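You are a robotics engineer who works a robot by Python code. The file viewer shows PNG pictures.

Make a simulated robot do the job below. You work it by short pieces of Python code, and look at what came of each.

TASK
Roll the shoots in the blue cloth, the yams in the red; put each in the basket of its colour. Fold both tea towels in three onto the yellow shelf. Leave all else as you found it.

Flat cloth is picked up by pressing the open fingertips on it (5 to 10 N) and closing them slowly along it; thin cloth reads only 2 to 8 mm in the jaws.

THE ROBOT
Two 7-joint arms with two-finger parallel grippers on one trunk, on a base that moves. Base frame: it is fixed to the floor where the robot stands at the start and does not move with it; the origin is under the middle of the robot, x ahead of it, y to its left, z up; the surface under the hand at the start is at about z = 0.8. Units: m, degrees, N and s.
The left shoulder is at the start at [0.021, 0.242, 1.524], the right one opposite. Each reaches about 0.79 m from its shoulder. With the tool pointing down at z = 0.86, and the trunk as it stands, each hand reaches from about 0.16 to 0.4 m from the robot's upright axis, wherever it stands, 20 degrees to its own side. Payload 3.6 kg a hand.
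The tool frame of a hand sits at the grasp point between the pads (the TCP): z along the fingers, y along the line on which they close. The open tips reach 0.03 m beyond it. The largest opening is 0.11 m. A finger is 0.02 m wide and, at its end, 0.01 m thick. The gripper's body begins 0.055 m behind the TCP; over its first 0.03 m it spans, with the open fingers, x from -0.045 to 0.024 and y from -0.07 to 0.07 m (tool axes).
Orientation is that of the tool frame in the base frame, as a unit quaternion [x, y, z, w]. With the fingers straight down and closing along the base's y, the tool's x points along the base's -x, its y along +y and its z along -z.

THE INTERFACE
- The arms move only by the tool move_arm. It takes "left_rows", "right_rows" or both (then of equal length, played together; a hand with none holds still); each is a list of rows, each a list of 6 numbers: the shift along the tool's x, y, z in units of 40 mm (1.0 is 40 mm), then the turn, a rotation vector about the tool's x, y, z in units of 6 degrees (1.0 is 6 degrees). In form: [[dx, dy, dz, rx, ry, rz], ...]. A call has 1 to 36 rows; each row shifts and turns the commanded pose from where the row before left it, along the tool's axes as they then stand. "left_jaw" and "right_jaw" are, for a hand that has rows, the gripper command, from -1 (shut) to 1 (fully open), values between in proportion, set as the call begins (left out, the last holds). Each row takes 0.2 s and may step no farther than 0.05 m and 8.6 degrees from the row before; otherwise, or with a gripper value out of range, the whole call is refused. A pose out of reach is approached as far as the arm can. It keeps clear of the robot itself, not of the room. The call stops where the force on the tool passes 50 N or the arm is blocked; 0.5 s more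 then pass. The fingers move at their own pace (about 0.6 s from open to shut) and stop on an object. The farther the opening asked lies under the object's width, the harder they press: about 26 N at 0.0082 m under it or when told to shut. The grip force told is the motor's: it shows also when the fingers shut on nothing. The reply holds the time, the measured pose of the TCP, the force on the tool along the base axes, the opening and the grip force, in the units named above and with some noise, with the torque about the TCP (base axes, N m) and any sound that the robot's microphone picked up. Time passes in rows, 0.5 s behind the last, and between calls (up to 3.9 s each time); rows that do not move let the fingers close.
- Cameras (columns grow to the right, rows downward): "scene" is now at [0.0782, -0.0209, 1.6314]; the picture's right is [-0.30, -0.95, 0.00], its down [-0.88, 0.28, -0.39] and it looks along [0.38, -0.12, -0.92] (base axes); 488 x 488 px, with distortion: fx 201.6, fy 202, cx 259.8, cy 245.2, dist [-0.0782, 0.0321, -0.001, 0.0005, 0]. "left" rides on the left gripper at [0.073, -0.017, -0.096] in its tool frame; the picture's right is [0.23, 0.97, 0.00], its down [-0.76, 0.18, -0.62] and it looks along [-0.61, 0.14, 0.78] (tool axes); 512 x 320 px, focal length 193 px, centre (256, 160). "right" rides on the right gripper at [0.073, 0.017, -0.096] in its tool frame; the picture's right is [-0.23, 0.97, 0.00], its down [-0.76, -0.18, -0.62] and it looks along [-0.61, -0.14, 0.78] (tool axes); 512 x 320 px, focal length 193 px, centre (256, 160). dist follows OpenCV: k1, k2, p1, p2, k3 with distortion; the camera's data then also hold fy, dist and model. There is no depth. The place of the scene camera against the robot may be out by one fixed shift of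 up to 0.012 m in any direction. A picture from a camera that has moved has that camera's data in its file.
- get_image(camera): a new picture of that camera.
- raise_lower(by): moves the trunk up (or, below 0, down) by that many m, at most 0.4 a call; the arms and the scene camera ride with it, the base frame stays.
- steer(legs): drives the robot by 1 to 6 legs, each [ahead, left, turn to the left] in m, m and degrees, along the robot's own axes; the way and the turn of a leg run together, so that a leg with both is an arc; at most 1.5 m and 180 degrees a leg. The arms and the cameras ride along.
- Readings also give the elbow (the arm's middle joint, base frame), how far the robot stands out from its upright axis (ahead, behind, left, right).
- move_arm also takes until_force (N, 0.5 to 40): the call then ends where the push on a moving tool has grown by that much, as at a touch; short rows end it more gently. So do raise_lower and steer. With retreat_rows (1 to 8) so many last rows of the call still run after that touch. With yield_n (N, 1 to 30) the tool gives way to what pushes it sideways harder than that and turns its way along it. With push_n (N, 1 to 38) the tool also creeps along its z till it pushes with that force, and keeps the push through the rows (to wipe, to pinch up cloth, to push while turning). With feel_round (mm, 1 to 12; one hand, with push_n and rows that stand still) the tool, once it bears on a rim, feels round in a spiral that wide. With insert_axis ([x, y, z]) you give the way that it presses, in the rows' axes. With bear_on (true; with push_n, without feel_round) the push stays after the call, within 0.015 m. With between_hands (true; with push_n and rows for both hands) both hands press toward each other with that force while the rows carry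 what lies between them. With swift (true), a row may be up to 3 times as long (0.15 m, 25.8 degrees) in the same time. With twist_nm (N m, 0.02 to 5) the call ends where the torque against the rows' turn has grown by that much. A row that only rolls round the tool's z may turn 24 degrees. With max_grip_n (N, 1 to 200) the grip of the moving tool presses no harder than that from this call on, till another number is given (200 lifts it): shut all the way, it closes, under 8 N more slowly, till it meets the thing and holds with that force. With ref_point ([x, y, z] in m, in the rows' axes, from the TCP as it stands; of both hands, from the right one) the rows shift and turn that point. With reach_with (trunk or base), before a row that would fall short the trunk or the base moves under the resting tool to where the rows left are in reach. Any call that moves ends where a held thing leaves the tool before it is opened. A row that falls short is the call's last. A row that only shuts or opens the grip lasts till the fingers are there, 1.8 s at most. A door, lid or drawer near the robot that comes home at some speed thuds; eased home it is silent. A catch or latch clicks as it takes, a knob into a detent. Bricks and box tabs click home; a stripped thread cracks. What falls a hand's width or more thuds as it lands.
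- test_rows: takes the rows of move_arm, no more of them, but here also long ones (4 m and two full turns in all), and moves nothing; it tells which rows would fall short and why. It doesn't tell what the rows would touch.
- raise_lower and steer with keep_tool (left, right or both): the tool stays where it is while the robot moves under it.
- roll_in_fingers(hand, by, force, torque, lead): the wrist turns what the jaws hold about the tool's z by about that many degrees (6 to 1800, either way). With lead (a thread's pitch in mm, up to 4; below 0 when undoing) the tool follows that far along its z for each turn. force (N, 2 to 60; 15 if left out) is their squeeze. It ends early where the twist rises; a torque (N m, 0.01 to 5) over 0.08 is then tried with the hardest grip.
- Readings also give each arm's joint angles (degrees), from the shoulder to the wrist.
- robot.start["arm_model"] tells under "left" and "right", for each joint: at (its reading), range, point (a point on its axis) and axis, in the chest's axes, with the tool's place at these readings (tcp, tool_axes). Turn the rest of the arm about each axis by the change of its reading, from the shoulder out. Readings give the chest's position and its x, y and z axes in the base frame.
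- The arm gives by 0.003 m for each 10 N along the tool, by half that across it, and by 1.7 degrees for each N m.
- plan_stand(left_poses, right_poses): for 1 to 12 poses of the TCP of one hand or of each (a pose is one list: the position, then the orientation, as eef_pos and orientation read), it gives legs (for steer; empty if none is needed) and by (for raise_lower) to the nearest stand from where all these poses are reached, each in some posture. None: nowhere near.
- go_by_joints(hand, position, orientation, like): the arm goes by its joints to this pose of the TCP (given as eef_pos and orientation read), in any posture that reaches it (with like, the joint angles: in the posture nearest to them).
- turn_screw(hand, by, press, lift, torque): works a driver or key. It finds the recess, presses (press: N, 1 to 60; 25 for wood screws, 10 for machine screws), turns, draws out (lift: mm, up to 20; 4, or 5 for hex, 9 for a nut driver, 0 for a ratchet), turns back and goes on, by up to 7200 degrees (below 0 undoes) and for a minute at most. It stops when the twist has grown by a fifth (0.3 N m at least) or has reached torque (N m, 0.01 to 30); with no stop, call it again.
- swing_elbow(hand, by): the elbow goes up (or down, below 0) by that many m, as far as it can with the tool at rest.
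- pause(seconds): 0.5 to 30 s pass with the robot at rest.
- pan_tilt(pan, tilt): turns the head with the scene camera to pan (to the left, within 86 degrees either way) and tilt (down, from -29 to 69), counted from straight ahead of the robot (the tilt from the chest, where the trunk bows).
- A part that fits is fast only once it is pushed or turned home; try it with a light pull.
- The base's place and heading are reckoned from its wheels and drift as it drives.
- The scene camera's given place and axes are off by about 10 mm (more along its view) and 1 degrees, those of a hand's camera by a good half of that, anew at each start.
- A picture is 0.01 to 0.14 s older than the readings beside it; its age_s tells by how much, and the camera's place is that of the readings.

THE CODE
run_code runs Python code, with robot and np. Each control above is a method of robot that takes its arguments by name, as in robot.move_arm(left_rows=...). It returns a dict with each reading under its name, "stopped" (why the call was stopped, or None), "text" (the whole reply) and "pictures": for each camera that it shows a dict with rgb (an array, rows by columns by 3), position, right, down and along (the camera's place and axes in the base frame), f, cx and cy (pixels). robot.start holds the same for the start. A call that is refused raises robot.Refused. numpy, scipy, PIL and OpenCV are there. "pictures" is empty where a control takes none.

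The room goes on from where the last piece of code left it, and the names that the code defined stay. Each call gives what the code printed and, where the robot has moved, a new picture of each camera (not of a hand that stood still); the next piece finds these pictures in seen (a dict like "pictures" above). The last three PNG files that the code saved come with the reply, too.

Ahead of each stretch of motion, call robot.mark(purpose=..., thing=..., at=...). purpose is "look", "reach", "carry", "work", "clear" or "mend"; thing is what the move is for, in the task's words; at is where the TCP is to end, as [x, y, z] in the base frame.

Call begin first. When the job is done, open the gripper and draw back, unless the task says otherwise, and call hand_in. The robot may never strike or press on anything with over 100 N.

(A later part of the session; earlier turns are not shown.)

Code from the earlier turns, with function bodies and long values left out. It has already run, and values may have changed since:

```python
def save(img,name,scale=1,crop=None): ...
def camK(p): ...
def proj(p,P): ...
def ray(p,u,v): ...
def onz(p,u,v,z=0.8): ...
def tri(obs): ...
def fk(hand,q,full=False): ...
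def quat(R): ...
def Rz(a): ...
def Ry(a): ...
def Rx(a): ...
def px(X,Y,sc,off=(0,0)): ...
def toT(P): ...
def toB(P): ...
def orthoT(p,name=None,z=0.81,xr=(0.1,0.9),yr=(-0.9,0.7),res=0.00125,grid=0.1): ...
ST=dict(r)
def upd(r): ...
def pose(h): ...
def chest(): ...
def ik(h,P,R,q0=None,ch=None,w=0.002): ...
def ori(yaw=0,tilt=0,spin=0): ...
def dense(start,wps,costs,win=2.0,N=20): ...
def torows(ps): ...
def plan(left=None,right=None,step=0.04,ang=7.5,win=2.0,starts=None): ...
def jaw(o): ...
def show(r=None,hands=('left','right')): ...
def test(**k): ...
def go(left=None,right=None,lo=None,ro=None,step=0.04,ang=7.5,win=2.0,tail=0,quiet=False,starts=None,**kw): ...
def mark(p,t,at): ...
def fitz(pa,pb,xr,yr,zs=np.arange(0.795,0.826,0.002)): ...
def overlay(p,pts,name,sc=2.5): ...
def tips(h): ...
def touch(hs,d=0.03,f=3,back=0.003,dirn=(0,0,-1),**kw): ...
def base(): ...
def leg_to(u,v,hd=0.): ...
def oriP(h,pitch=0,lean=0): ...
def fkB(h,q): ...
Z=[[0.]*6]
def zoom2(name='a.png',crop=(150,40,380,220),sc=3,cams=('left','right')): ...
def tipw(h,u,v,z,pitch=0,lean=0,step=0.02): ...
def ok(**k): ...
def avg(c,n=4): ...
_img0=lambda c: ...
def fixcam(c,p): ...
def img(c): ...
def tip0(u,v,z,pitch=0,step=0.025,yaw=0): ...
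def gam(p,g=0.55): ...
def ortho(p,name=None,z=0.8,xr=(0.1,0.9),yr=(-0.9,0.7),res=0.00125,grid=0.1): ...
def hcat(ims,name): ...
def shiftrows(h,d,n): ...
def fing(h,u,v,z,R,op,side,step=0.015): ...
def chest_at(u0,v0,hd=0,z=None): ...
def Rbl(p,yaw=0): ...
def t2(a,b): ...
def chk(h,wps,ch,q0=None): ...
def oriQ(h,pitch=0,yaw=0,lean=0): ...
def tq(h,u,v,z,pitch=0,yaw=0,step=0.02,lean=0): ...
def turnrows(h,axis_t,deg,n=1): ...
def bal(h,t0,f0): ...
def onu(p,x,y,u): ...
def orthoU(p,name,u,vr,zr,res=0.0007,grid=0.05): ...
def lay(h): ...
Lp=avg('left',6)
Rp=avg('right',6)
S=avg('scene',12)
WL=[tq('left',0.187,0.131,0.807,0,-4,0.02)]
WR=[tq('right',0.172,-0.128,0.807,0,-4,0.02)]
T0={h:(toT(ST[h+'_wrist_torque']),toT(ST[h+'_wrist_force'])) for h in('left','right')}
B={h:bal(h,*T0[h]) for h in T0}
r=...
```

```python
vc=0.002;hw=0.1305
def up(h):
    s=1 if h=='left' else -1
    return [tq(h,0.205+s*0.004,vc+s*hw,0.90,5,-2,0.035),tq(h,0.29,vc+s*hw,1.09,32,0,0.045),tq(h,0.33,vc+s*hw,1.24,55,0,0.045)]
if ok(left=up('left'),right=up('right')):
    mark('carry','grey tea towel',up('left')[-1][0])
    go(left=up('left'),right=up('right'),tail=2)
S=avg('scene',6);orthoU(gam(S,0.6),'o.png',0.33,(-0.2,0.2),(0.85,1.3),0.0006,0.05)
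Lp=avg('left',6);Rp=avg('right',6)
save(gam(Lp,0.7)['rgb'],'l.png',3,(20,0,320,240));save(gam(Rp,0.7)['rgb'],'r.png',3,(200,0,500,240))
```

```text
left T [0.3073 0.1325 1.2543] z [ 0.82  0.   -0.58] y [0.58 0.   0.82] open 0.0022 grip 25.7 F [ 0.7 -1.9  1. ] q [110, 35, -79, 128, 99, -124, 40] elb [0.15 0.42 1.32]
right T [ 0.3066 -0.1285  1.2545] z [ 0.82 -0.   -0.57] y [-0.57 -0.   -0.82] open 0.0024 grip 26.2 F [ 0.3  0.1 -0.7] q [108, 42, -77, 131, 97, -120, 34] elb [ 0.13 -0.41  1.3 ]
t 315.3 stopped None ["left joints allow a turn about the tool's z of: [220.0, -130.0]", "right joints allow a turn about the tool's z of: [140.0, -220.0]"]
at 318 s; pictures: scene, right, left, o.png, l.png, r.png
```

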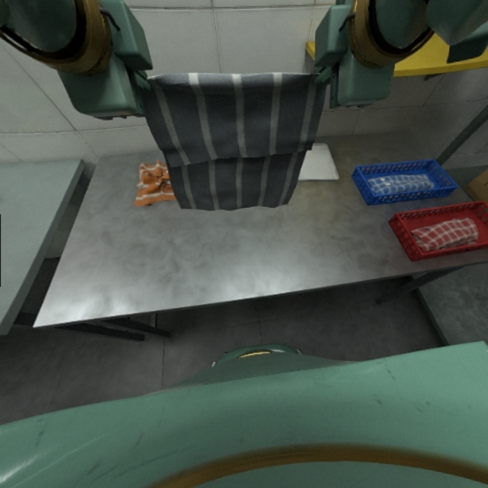

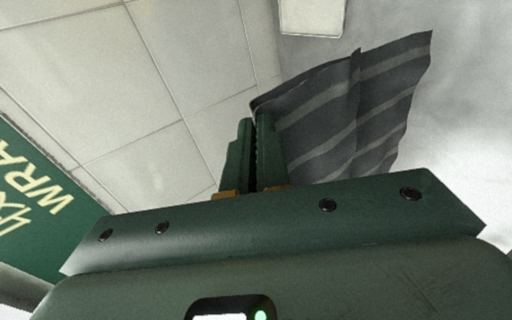

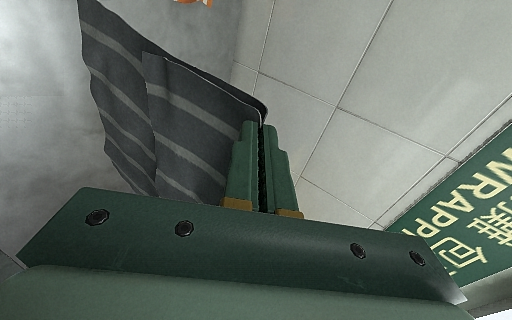

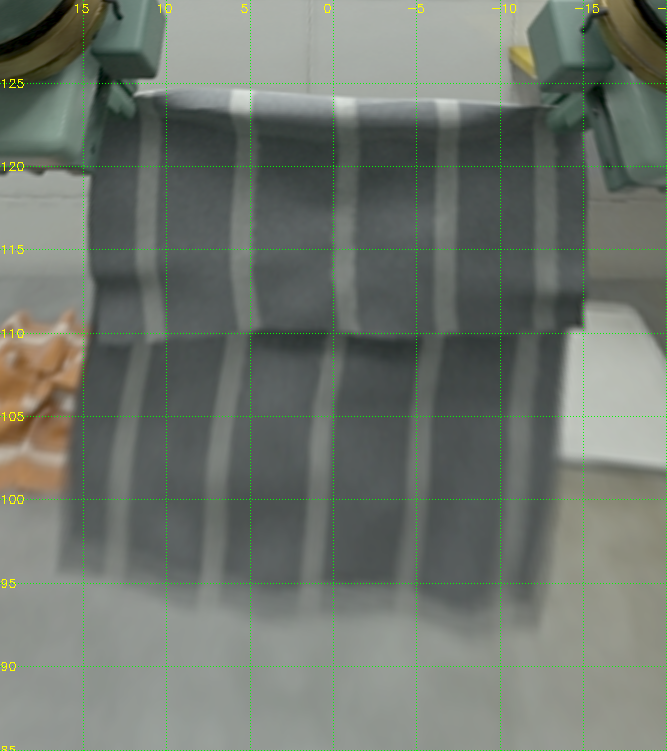

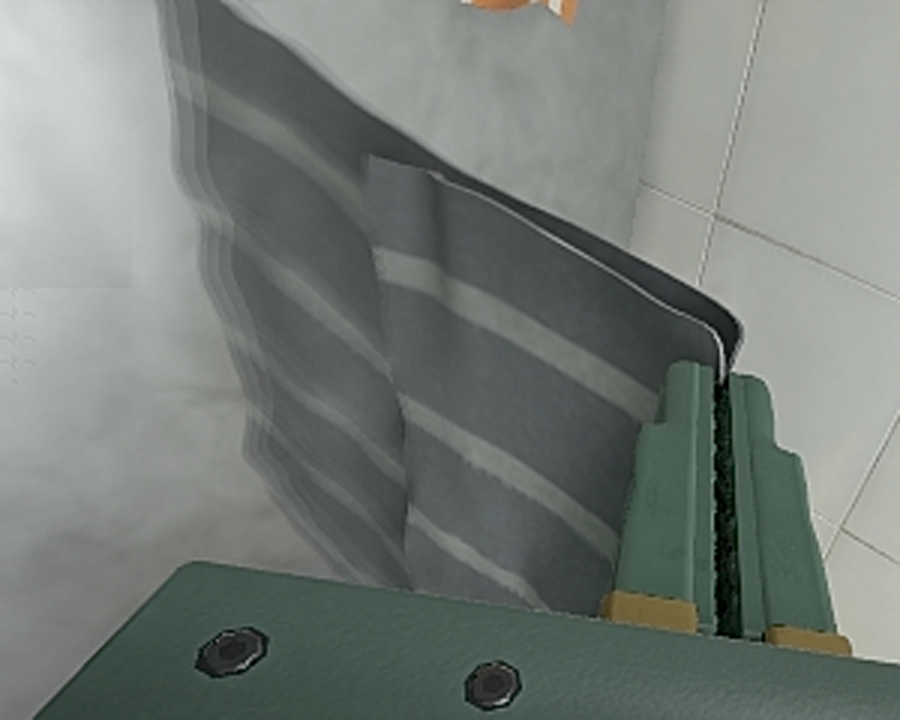

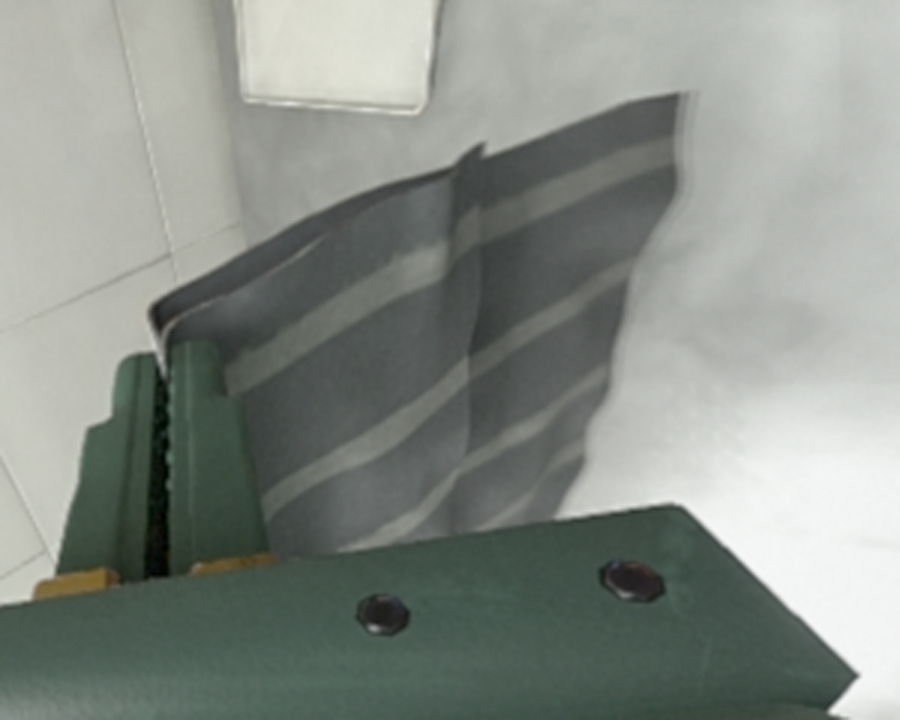

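```python
ch=chest_at(-0.015,-0.44,0)
for h,v in(('left',-0.31),):
    w=[tq(h,0.48,v,1.24,55),tq(h,0.53,v,1.46,70),tq(h,0.61,v,1.45,72),tq(h,0.80,v,1.277,78),tq(h,0.73,v,1.215,60),tq(h,0.66,v,1.158,45),tq(h,0.58,v,1.21,45)]
    chk(h,w,ch)
print(leg_to(-0.015,-0.44,0),ST['stands out ahead, behind, left, right'] if 'stands out ahead, behind, left, right' in ST else [k for k in ST if 'stands' in k])
mark('carry','grey tea towel',(0.457,-0.33,1.254))
r=upd(robot.steer(legs=[leg_to(-0.015,-0.44,0)]));show(r);print(base())
S=avg('scene',4);save(S['rgb'],'s.png',2)
```

```text
left [ 0.455 -0.31   1.257] err 0.0 0.0 q [109, 38, -77, 130, 98, -122, 37] elb [ 0.29 -0.03  1.31]
left [ 0.502 -0.31   1.47 ] err 0.0 0.0 q [122, 30, -65, 103, 95, -120, 13] elb [ 0.29 -0.07  1.38]
left [ 0.581 -0.31   1.459] err 0.0 0.0 q [117, 26, -67, 90, 78, -104, -2] elb [ 0.31 -0.09  1.36]
left [ 0.771 -0.31   1.283] err 0.0 0.0 q [100, 14, -82, 54, 40, -53, -13] elb [ 0.35 -0.15  1.27]
left [ 0.704 -0.31   1.23 ] err 0.0 0.0 q [101, 22, -83, 73, 64, -74, -10] elb [ 0.34 -0.11  1.27]
left [ 0.639 -0.31   1.179] err 0.0 0.0 q [101, 27, -86, 85, 81, -88, -3] elb [ 0.33 -0.08  1.27]
left [ 0.559 -0.31   1.231] err 0.0 0.0 q [111, 33, -87, 103, 93, -99, 11] elb [ 0.31 -0.05  1.32]
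[0.15181656430665777, -0.46128020770803524, 0.5000000000000009] ['stands out']
left T [ 0.4565 -0.3288  1.2544] z [ 0.82  0.01 -0.58] y [0.58 0.01 0.82] open 0.0022 grip 26.4 F [ 0.5 -2.   1.2] q [110, 35, -79, 128, 99, -124, 40] elb [ 0.3  -0.05  1.32]
right T [ 0.4589 -0.5897  1.2541] z [ 0.82  0.   -0.58] y [-0.58 -0.01 -0.82] open 0.0024 grip 25.8 F [ 0.3  0.2 -0.6] q [108, 42, -77, 131, 97, -120, 34] elb [ 0.29 -0.87  1.3 ]
t 320.6 stopped None []
(array([-0.0103, -0.4461]), 0.4)
at 321 s; pictures: scene, right, left, s.png
```

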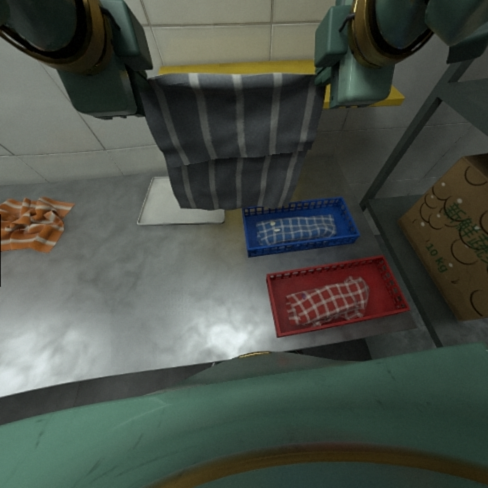

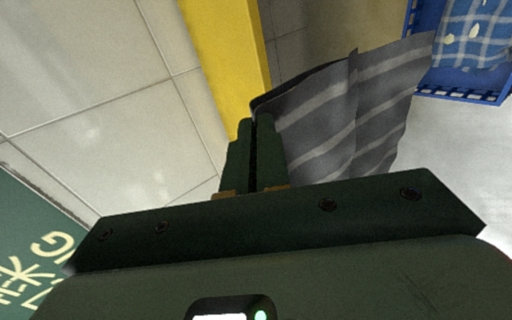

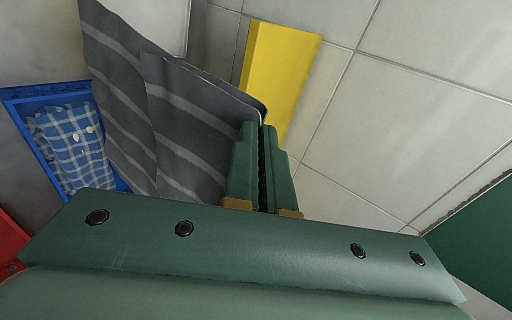

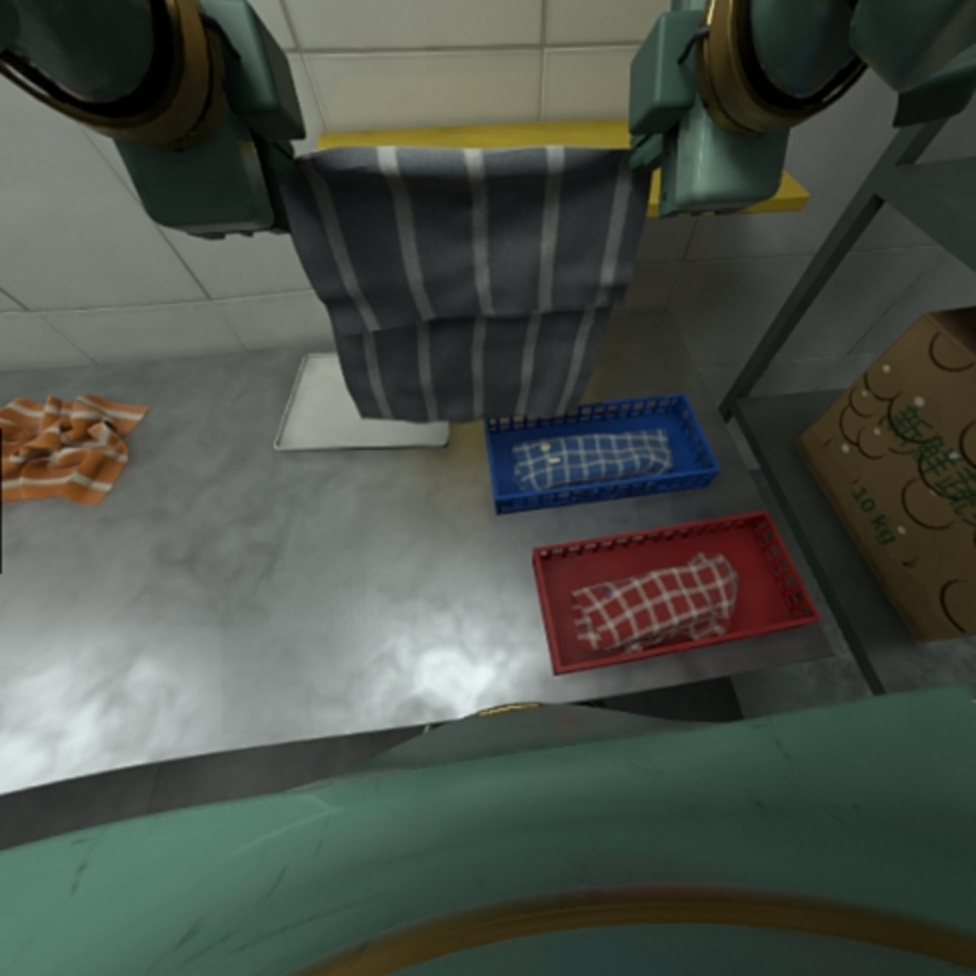

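```python
Lp=img('left');Rp=img('right');S=avg('scene',4);Lp=avg('left',4)
save(Lp['rgb'],'l.png',8,(225,5,335,105))
save(S['rgb'],'s.png',4,(145,50,420,120))
save(avg('right',4)['rgb'],'r.png',5,(160,0,320,150))
```

```text
at 323 s; pictures: l.png, s.png, r.png
```

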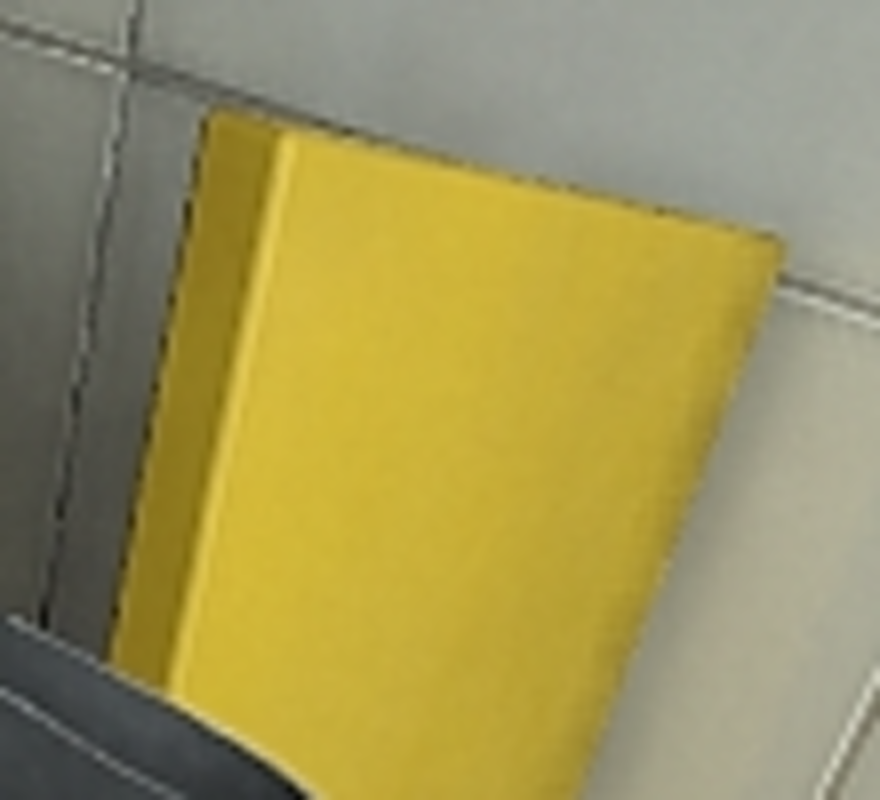

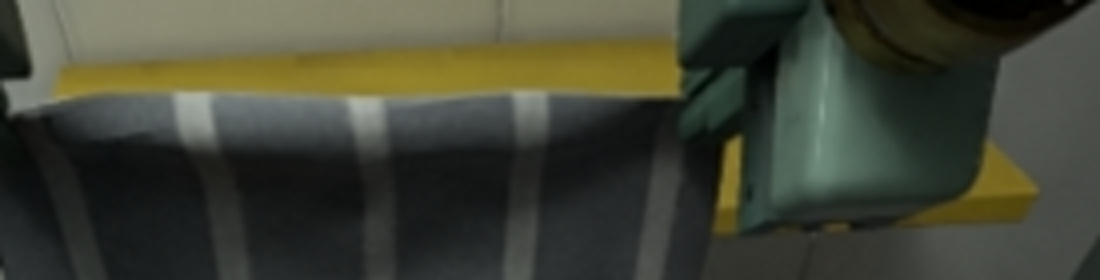

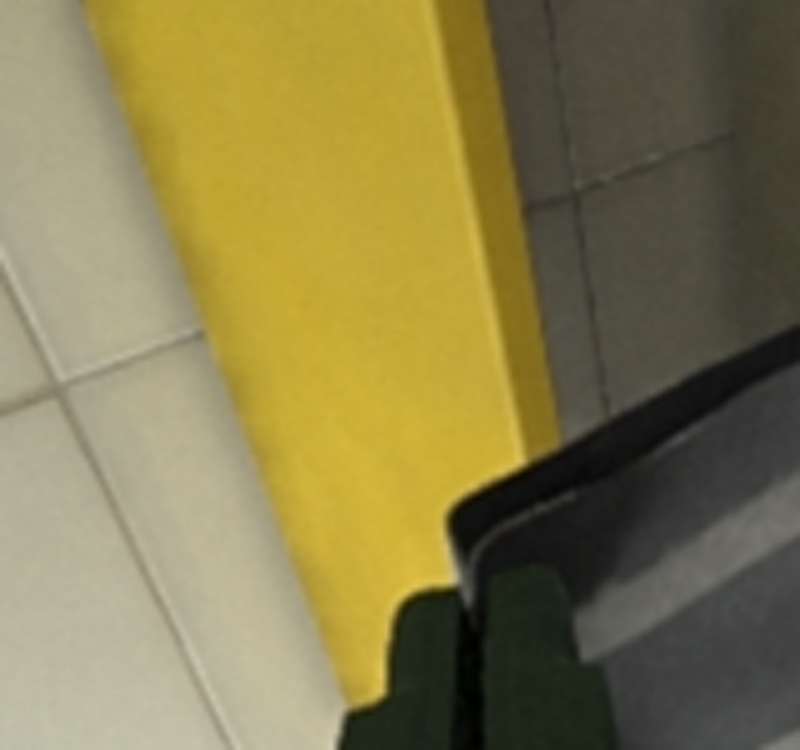

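```python
for z in(1.135,1.14,1.145):
    print(z,'L',[toT(onz(Lp,*px(x,y,8,(225,5)),z)).round(3)[:2] for x,y in[(288,128),(790,240),(178,690),(585,790)]])
    print('  R',[toT(onz(Rp,*px(x,y,5,(160,0)),z)).round(3)[:2] for x,y in[(428,3),(522,455),(85,3),(342,700)]])
    print('  S',[toT(onz(S,*px(x,y,4,(145,50)),z)).round(3)[:2] for x,y in[(61,68),(680,38),(1040,190),(730,205)]])
X,e=tri([(Lp,*px(790,240,8,(225,5))),(S,*px(61,68,4,(145,50)))]);print(toT(X),e)
print(toT(Lp['position']),toT(Rp['position']),toT(S['position']))
```

```text
1.135 L [array([ 0.611, -0.267]), array([ 0.859, -0.266]), array([ 0.613, -0.355]), array([ 0.863, -0.423])]
  R [array([ 0.621, -0.667]), array([ 0.619, -0.557]), array([ 0.866, -0.702]), array([ 0.87 , -0.363])]
  S [array([ 0.885, -0.263]), array([ 0.878, -0.725]), array([ 0.617, -0.877]), array([ 0.618, -0.681])]
1.14 L [array([ 0.604, -0.267]), array([ 0.843, -0.265]), array([ 0.605, -0.352]), array([ 0.848, -0.418])]
  R [array([ 0.613, -0.667]), array([ 0.611, -0.561]), array([ 0.85 , -0.701]), array([ 0.855, -0.372])]
  S [array([ 0.868, -0.268]), array([ 0.861, -0.719]), array([ 0.606, -0.868]), array([ 0.607, -0.676])]
1.145 L [array([ 0.596, -0.267]), array([ 0.828, -0.265]), array([ 0.598, -0.349]), array([ 0.833, -0.413])]
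  R [array([ 0.606, -0.667]), array([ 0.604, -0.564]), array([ 0.835, -0.7  ]), array([ 0.839, -0.382])]
  S [array([ 0.852, -0.272]), array([ 0.845, -0.713]), array([ 0.595, -0.858]), array([ 0.597, -0.671])]
[ 0.87131646 -0.26615885  1.13498417] [0.004, 0.004]
[ 0.36821924 -0.25872064  1.2972    ] [ 0.3697965  -0.66044289  1.29822512] [ 0.12343749 -0.45606722  1.3609    ]
at 323 s; pictures: none, as the robot has not moved
```

```python
vc=-0.44;hw=0.1305
def two(pts,**k):
    W={h:[tq(h,p[0],vc+s*hw,p[1],p[2],0,p[3]) for p in pts] for h,s in(('left',1),('right',-1))}
    return W
W=two([(0.525,1.455,68,0.04),(0.615,1.468,72,0.025)])
if ok(**W):
    mark('carry','grey tea towel',W['left'][-1][0]);go(**W,tail=2)
S=avg('scene',4);save(gam(S,0.7)['rgb'],'s.png',4,(130,0,380,130))
Lp=img('left');Rp=img('right')
save(gam(Lp,0.7)['rgb'],'l.png',3,(0,0,320,240));save(gam(Rp,0.7)['rgb'],'r.png',3,(200,0,512,240))
```

```text
left T [ 0.5878 -0.3111  1.4771] z [ 0.95  0.   -0.31] y [ 0.31 -0.    0.95] open 0.0022 grip 25.5 F [ 0.6 -2.6  1. ] q [116, 23, -62, 86, 78, -106, -5] elb [ 0.31 -0.1   1.36]
right T [ 0.587  -0.5716  1.477 ] z [ 0.95 -0.   -0.31] y [-0.31  0.   -0.95] open 0.0024 grip 26.1 F [-0.  -0.5 -0.7] q [117, 24, -63, 86, 78, -107, -4] elb [ 0.32 -0.79  1.36]
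t 325.3 stopped None ["left joints allow a turn about the tool's z of: [170.0, -220.0]", "right joints allow a turn about the tool's z of: [220.0, -170.0]"]
at 326 s; pictures: scene, right, left, s.png, l.png, r.png
```

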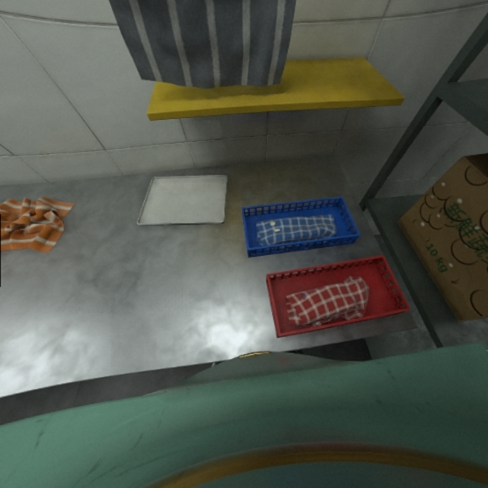

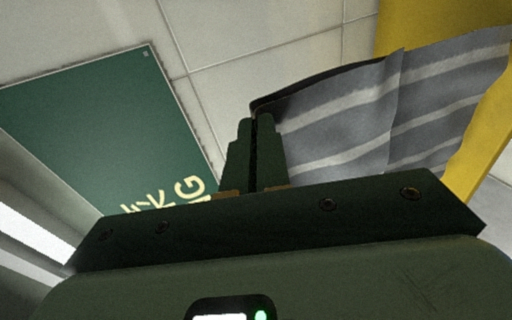

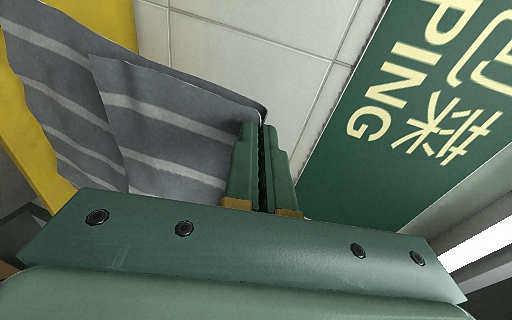

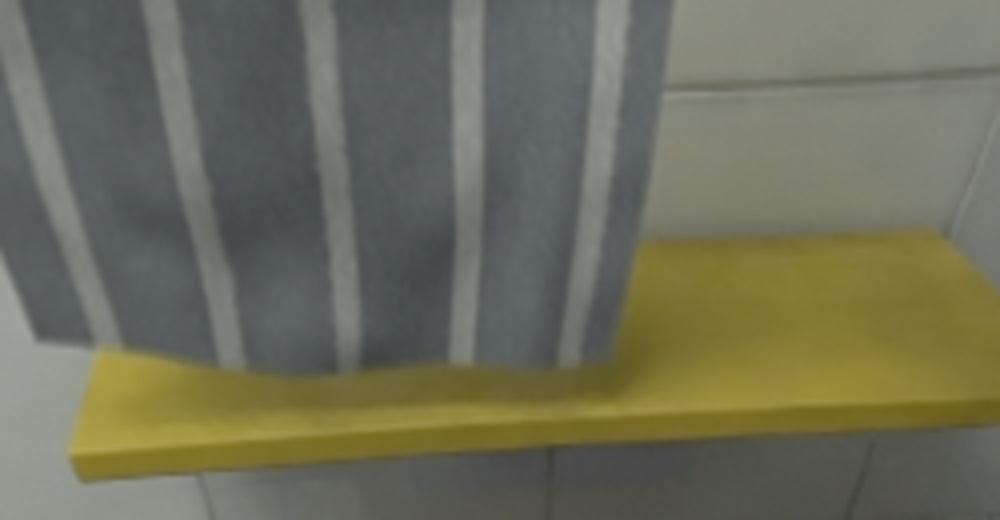

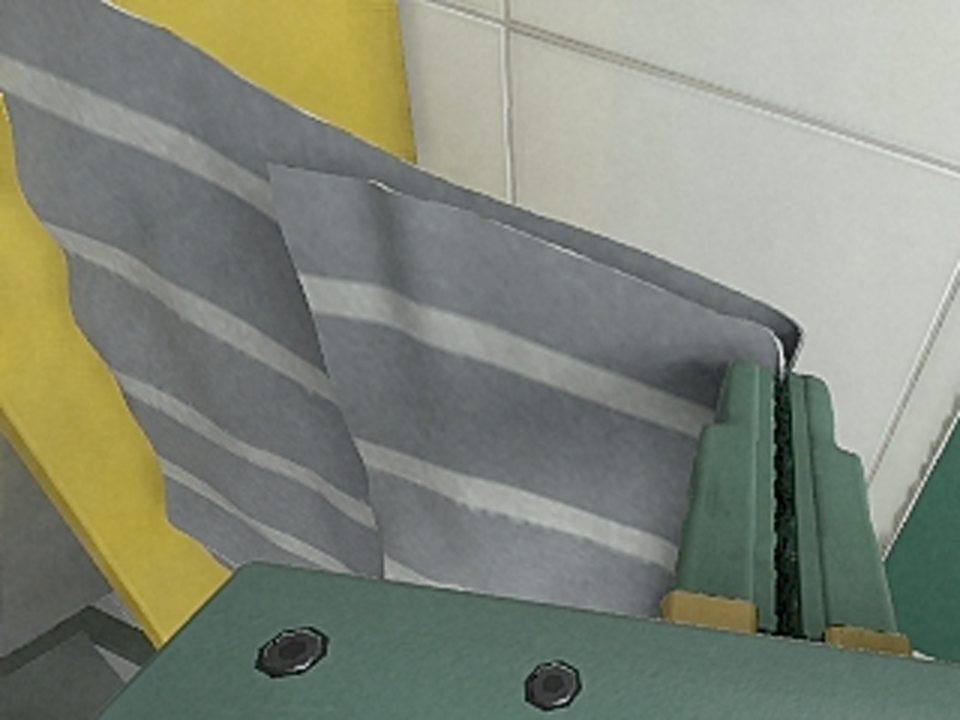

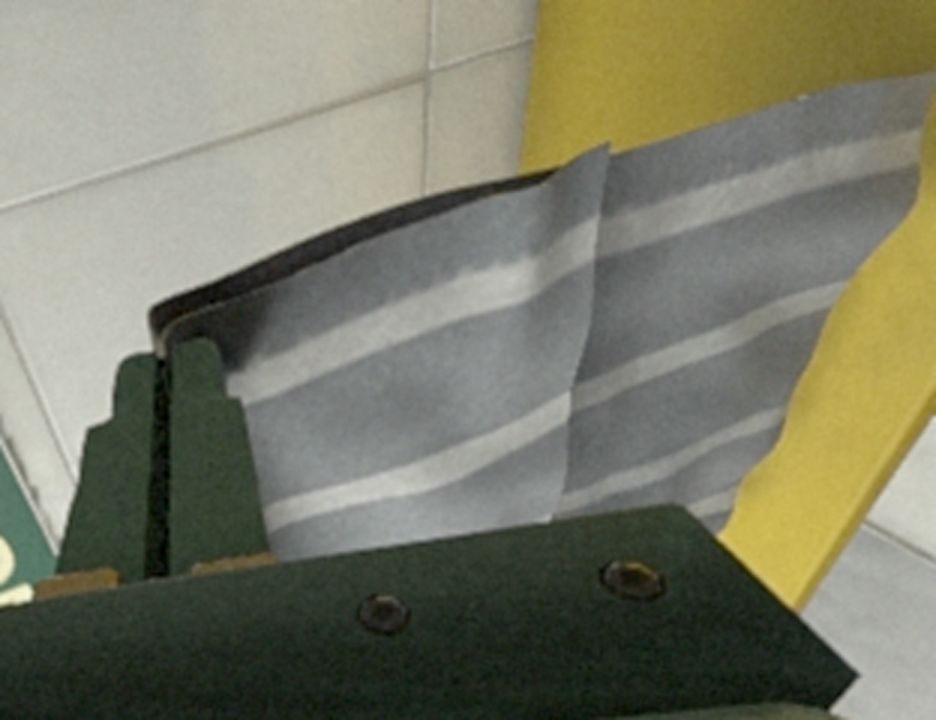

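```python
Sx=[(105,346),(232,370),(348,373),(462,365),(568,368),(612,365)]
Rx_=[None,(738,497),(785,420),(843,292),(920,145),(934,70)]
Lx=[(0,75),(50,232),(122,385),(162,465),None,None]
for s_,r_,l_ in zip(Sx,Rx_,Lx):
    o=[(S,*px(*s_,4,(130,0)))]
    if r_:o.append((Rp,*px(*r_,3,(200,0))))
    if l_:o.append((Lp,*px(*l_,3,(0,0))))
    X,e=tri(o);print(toT(X).round(3),e)
print(onu(S,*px(37,340,4,(130,0)),0.61))
```

```text
[ 0.637 -0.309  1.18 ] [0.0038, 0.0038]
[ 0.64  -0.367  1.164] [0.0026, 0.0033, 0.0024]
[ 0.633 -0.429  1.168] [0.0087, 0.0074, 0.0064]
[ 0.639 -0.488  1.16 ] [0.0048, 0.0061, 0.0019]
[ 0.642 -0.546  1.154] [0.007, 0.007]
[ 0.648 -0.571  1.152] [0.0086, 0.0086]
[ 0.61       -0.28199274  1.19150472]
at 326 s; pictures: none, as the robot has not moved
```

```python
W=two([(0.628,1.448,72,0.02),(0.685,1.402,74,0.02),(0.797,1.283,78,0.02)])
if ok(**W):
    mark('work','grey tea towel',W['left'][-1][0]);go(**W,tail=1)
S=avg('scene',4);save(gam(S,0.7)['rgb'],'s.png',4,(130,0,380,130))
Lp=avg('left',3);Rp=avg('right',3)
save(gam(Lp,0.7)['rgb'],'l.png',3,(0,0,320,280));save(gam(Rp,0.7)['rgb'],'r.png',3,(200,0,512,280))
```

```text
left T [ 0.7678 -0.3104  1.2893] z [ 0.98 -0.   -0.21] y [0.21 0.   0.98] open 0.0022 grip 26.2 F [ 0.7 -2.3  1.2] q [96, 14, -71, 56, 37, -56, -19] elb [ 0.35 -0.15  1.26]
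right T [ 0.7671 -0.5709  1.2907] z [ 0.98  0.   -0.21] y [-0.21  0.   -0.98] open 0.0024 grip 26.0 F [ 0.3 -0.4 -0.7] q [97, 14, -73, 57, 38, -58, -17] elb [ 0.35 -0.74  1.26]
t 332.2 stopped None ["left joints allow a turn about the tool's z of: [190.0, -250.0]", "right joints allow a turn about the tool's z of: [250.0, -190.0]"]
at 332 s; pictures: scene, right, left, s.png, l.png, r.png
```

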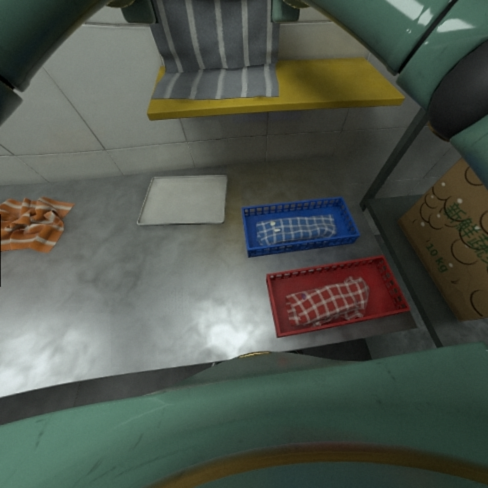

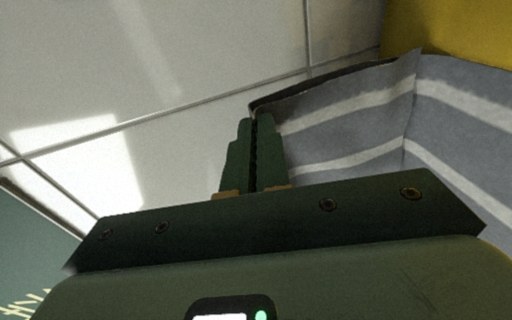

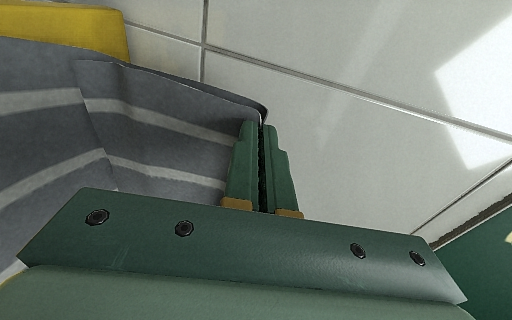

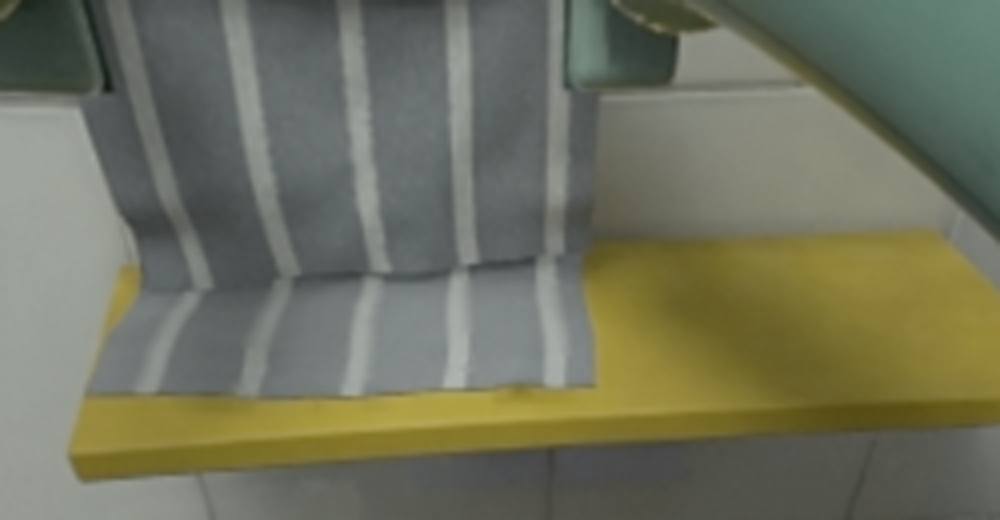

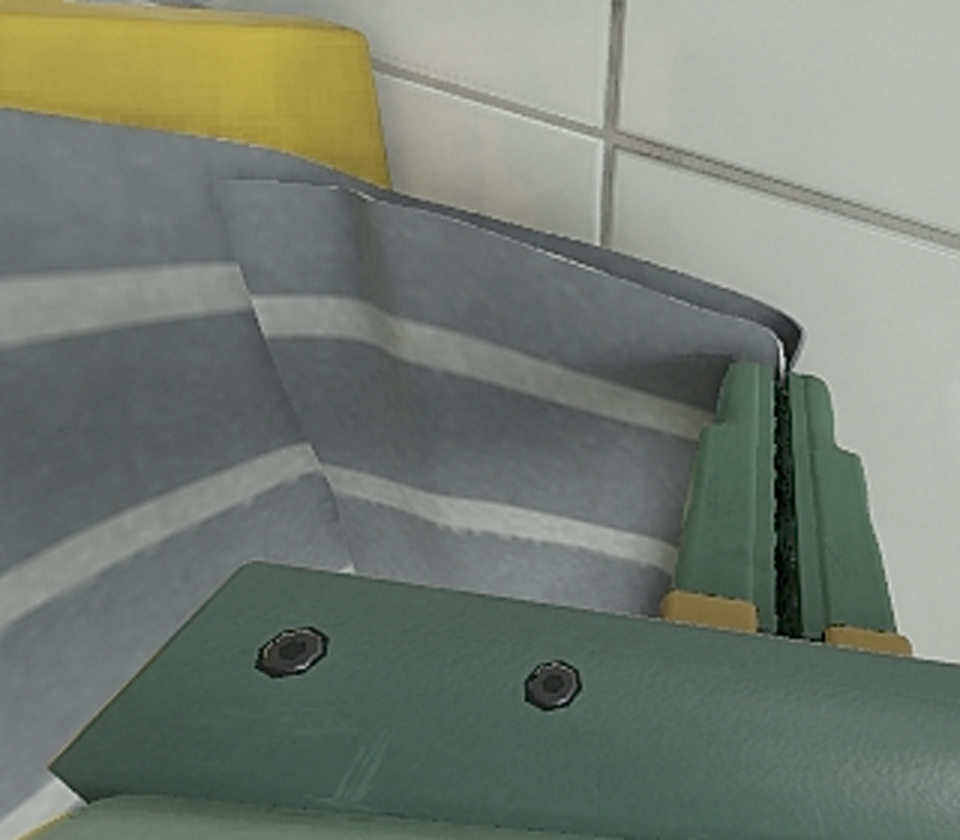

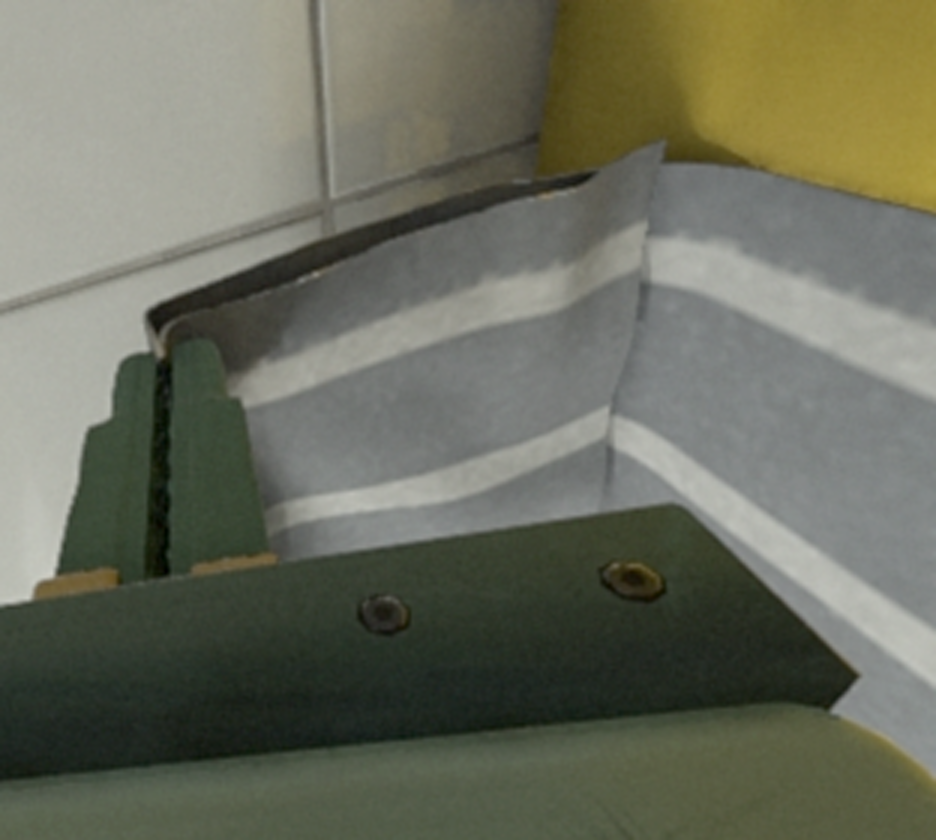

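```python
print([toT(onz(S,*px(x,y,4,(130,0)),1.141)).round(3)[:2] for x,y in[(85,395),(352,397),(597,385),(70,456),(352,437),(597,421),(205,290),(380,272),(552,256)]])
W=two([(0.760,1.262,72,0.018),(0.685,1.185,54,0.018),(0.668,1.162,48,0.015)])
if ok(**W):
    mark('work','grey tea towel',W['left'][-1][0]);go(**W,tail=1,ang=5)
S=avg('scene',4);save(gam(S,0.7)['rgb'],'s.png',4,(130,20,380,150))
Lp=avg('left',3);Rp=avg('right',3)
save(gam(Lp,0.7)['rgb'],'l.png',3,(120,20,440,280));save(gam(Rp,0.7)['rgb'],'r.png',3,(80,20,400,280))
```

```text
[array([ 0.675, -0.272]), array([ 0.646, -0.428]), array([ 0.641, -0.57 ]), array([ 0.606, -0.275]), array([ 0.6  , -0.427]), array([ 0.598, -0.562]), array([ 0.816, -0.331]), array([ 0.828, -0.451]), array([ 0.84 , -0.574])]
left T [ 0.6462 -0.3089  1.1826] z [ 0.74  0.   -0.67] y [ 0.67 -0.01  0.74] open 0.0022 grip 25.1 F [ 0.1 -2.4  1.5] q [90, 26, -70, 86, 72, -96, -6] elb [ 0.33 -0.09  1.23]
right T [ 0.6454 -0.5711  1.1812] z [ 0.74  0.   -0.67] y [-0.67 -0.01 -0.74] open 0.0024 grip 26.3 F [ 0.3  0.2 -0.5] q [91, 26, -72, 86, 73, -96, -4] elb [ 0.34 -0.8   1.23]
t 335.4 stopped None ["left joints allow a turn about the tool's z of: [170.0, -230.0]", "right joints allow a turn about the tool's z of: [230.0, -170.0]"]
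at 335 s; pictures: scene, right, left, s.png, l.png, r.png
```

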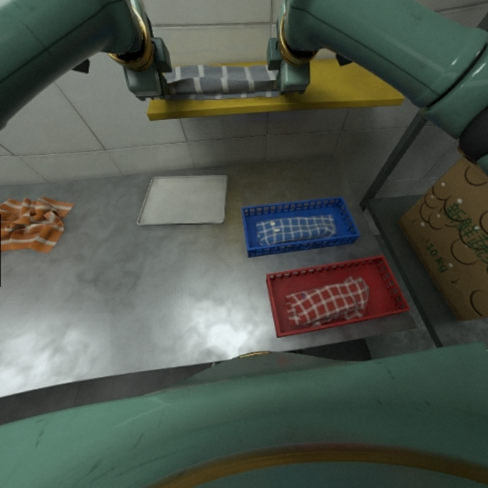

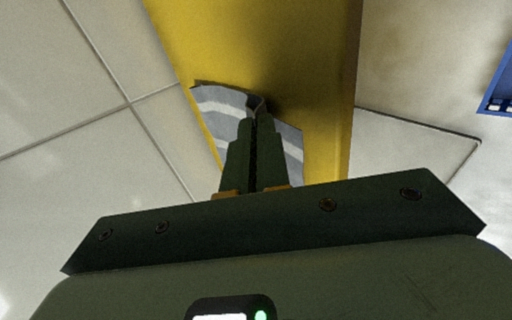

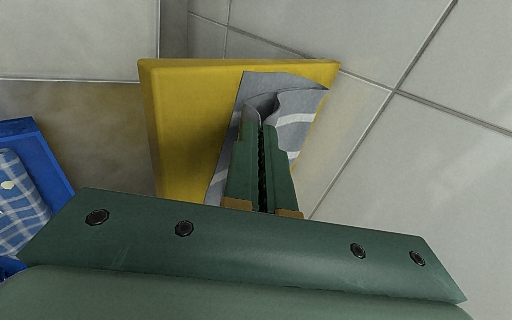

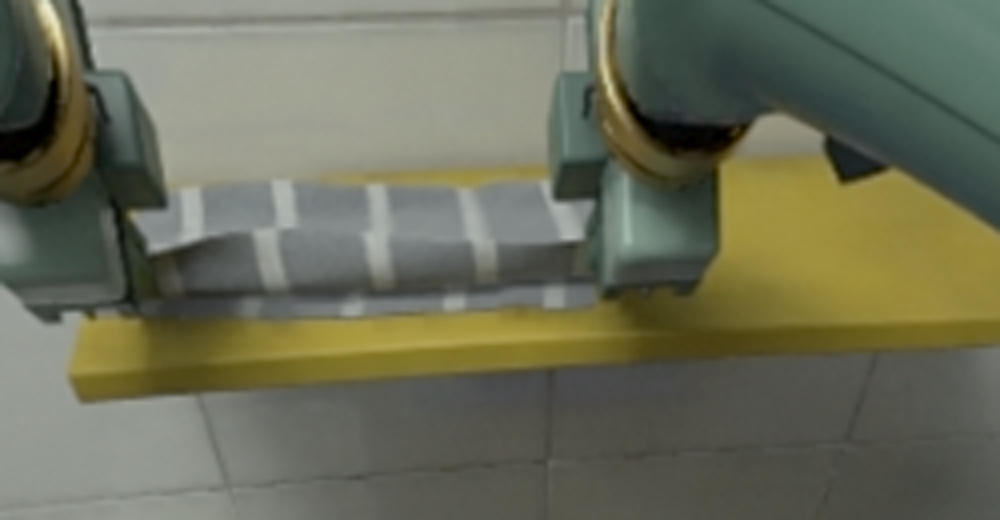

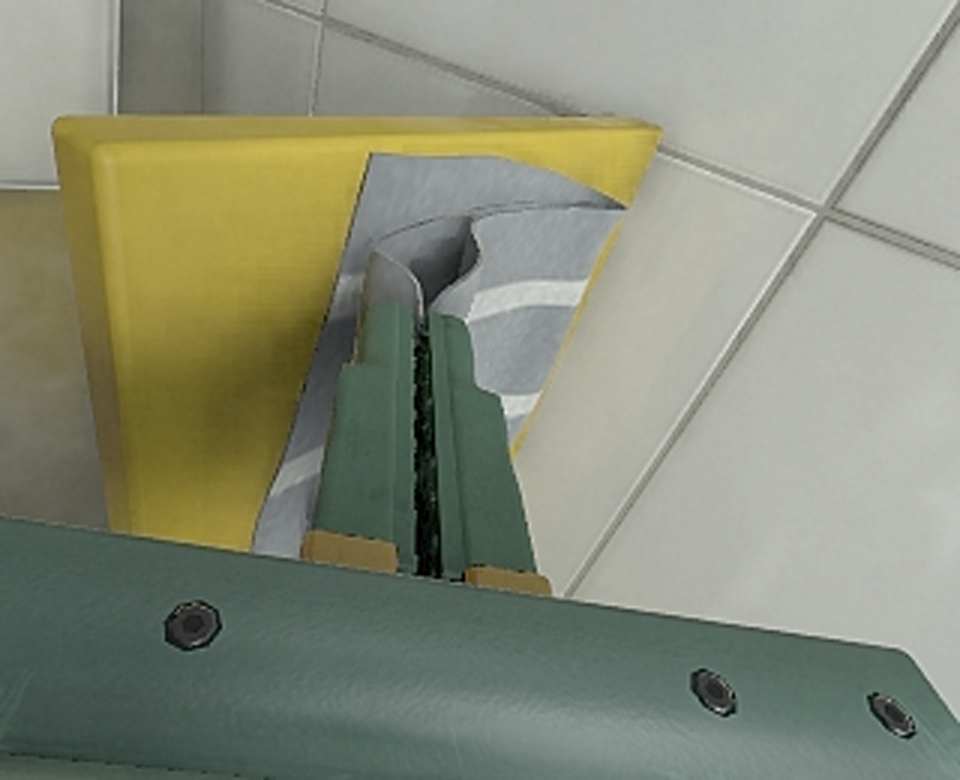

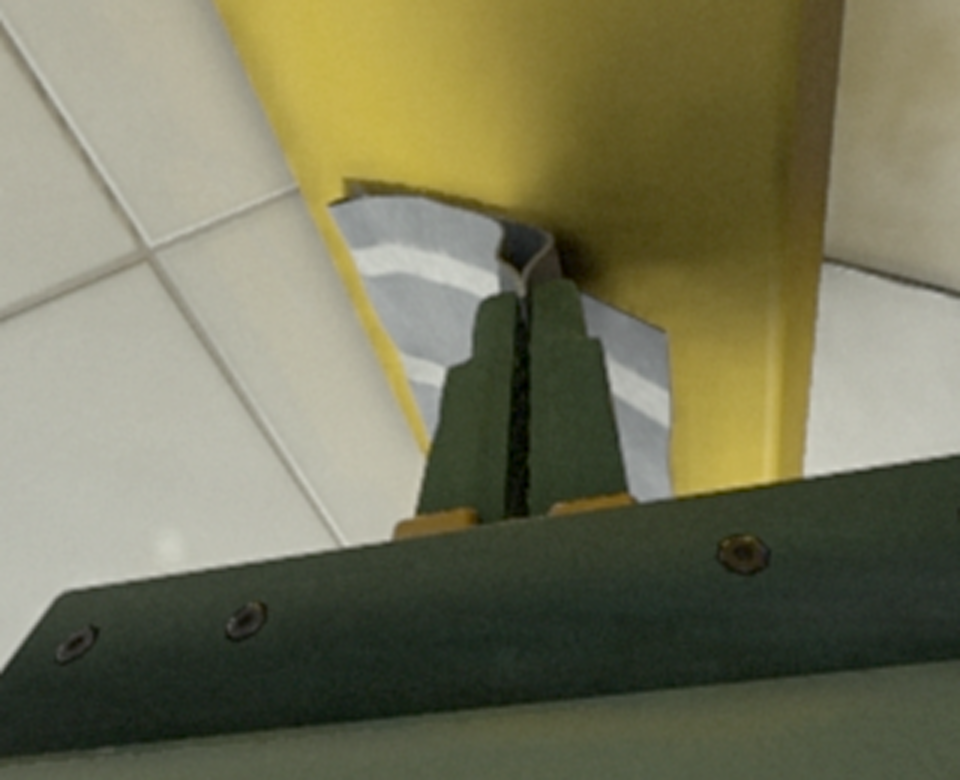

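```python
print('L',[toT(onz(Lp,*px(x,y,3,(120,20)),1.141)).round(3)[:2] for x,y in[(372,153),(105,145),(628,208),(660,135)]])
print('R',[toT(onz(Rp,*px(x,y,3,(80,20)),1.141)).round(3)[:2] for x,y in[(668,332),(785,330),(330,204),(348,180),(300,188)]])
WL=[tq('left',0.664,-0.309,1.161,68,0,0.006)];WR=[tq('right',0.655,-0.571,1.161,68,0,0.006)]
mark('work','grey tea towel',WL[-1][0])
if ok(left=WL,right=WR): go(left=WL,right=WR,ang=5,win=1.5)
Lp=avg('left',3);Rp=avg('right',3)
save(gam(Lp,0.7)['rgb'],'l.png',3,(120,20,440,280));save(gam(Rp,0.7)['rgb'],'r.png',3,(80,20,400,280))
```

```text
L [array([ 0.668, -0.272]), array([ 0.608, -0.268]), array([ 0.849, -0.302]), array([ 0.847, -0.27 ])]
R [array([ 0.641, -0.564]), array([ 0.612, -0.573]), array([ 0.822, -0.578]), array([ 0.793, -0.59 ]), array([ 0.85 , -0.583])]
left T [ 0.6358 -0.3084  1.1717] z [ 0.93 -0.01 -0.37] y [0.37 0.   0.93] open 0.0022 grip 26.0 F [ 0.6 -2.4  1.3] q [82, 32, -72, 100, 43, -86, 4] elb [ 0.32 -0.06  1.19]
right T [ 0.6277 -0.5703  1.173 ] z [ 0.93  0.   -0.38] y [-0.38  0.01 -0.93] open 0.0024 grip 26.1 F [ 0.6  0.1 -0.6] q [85, 32, -76, 102, 45, -89, 9] elb [ 0.32 -0.82  1.2 ]
t 337.2 stopped None ["left joints allow a turn about the tool's z of: [220.0, -240.0]", "right joints allow a turn about the tool's z of: [230.0, -220.0]"]
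at 337 s; pictures: scene, right, left, l.png, r.png
```

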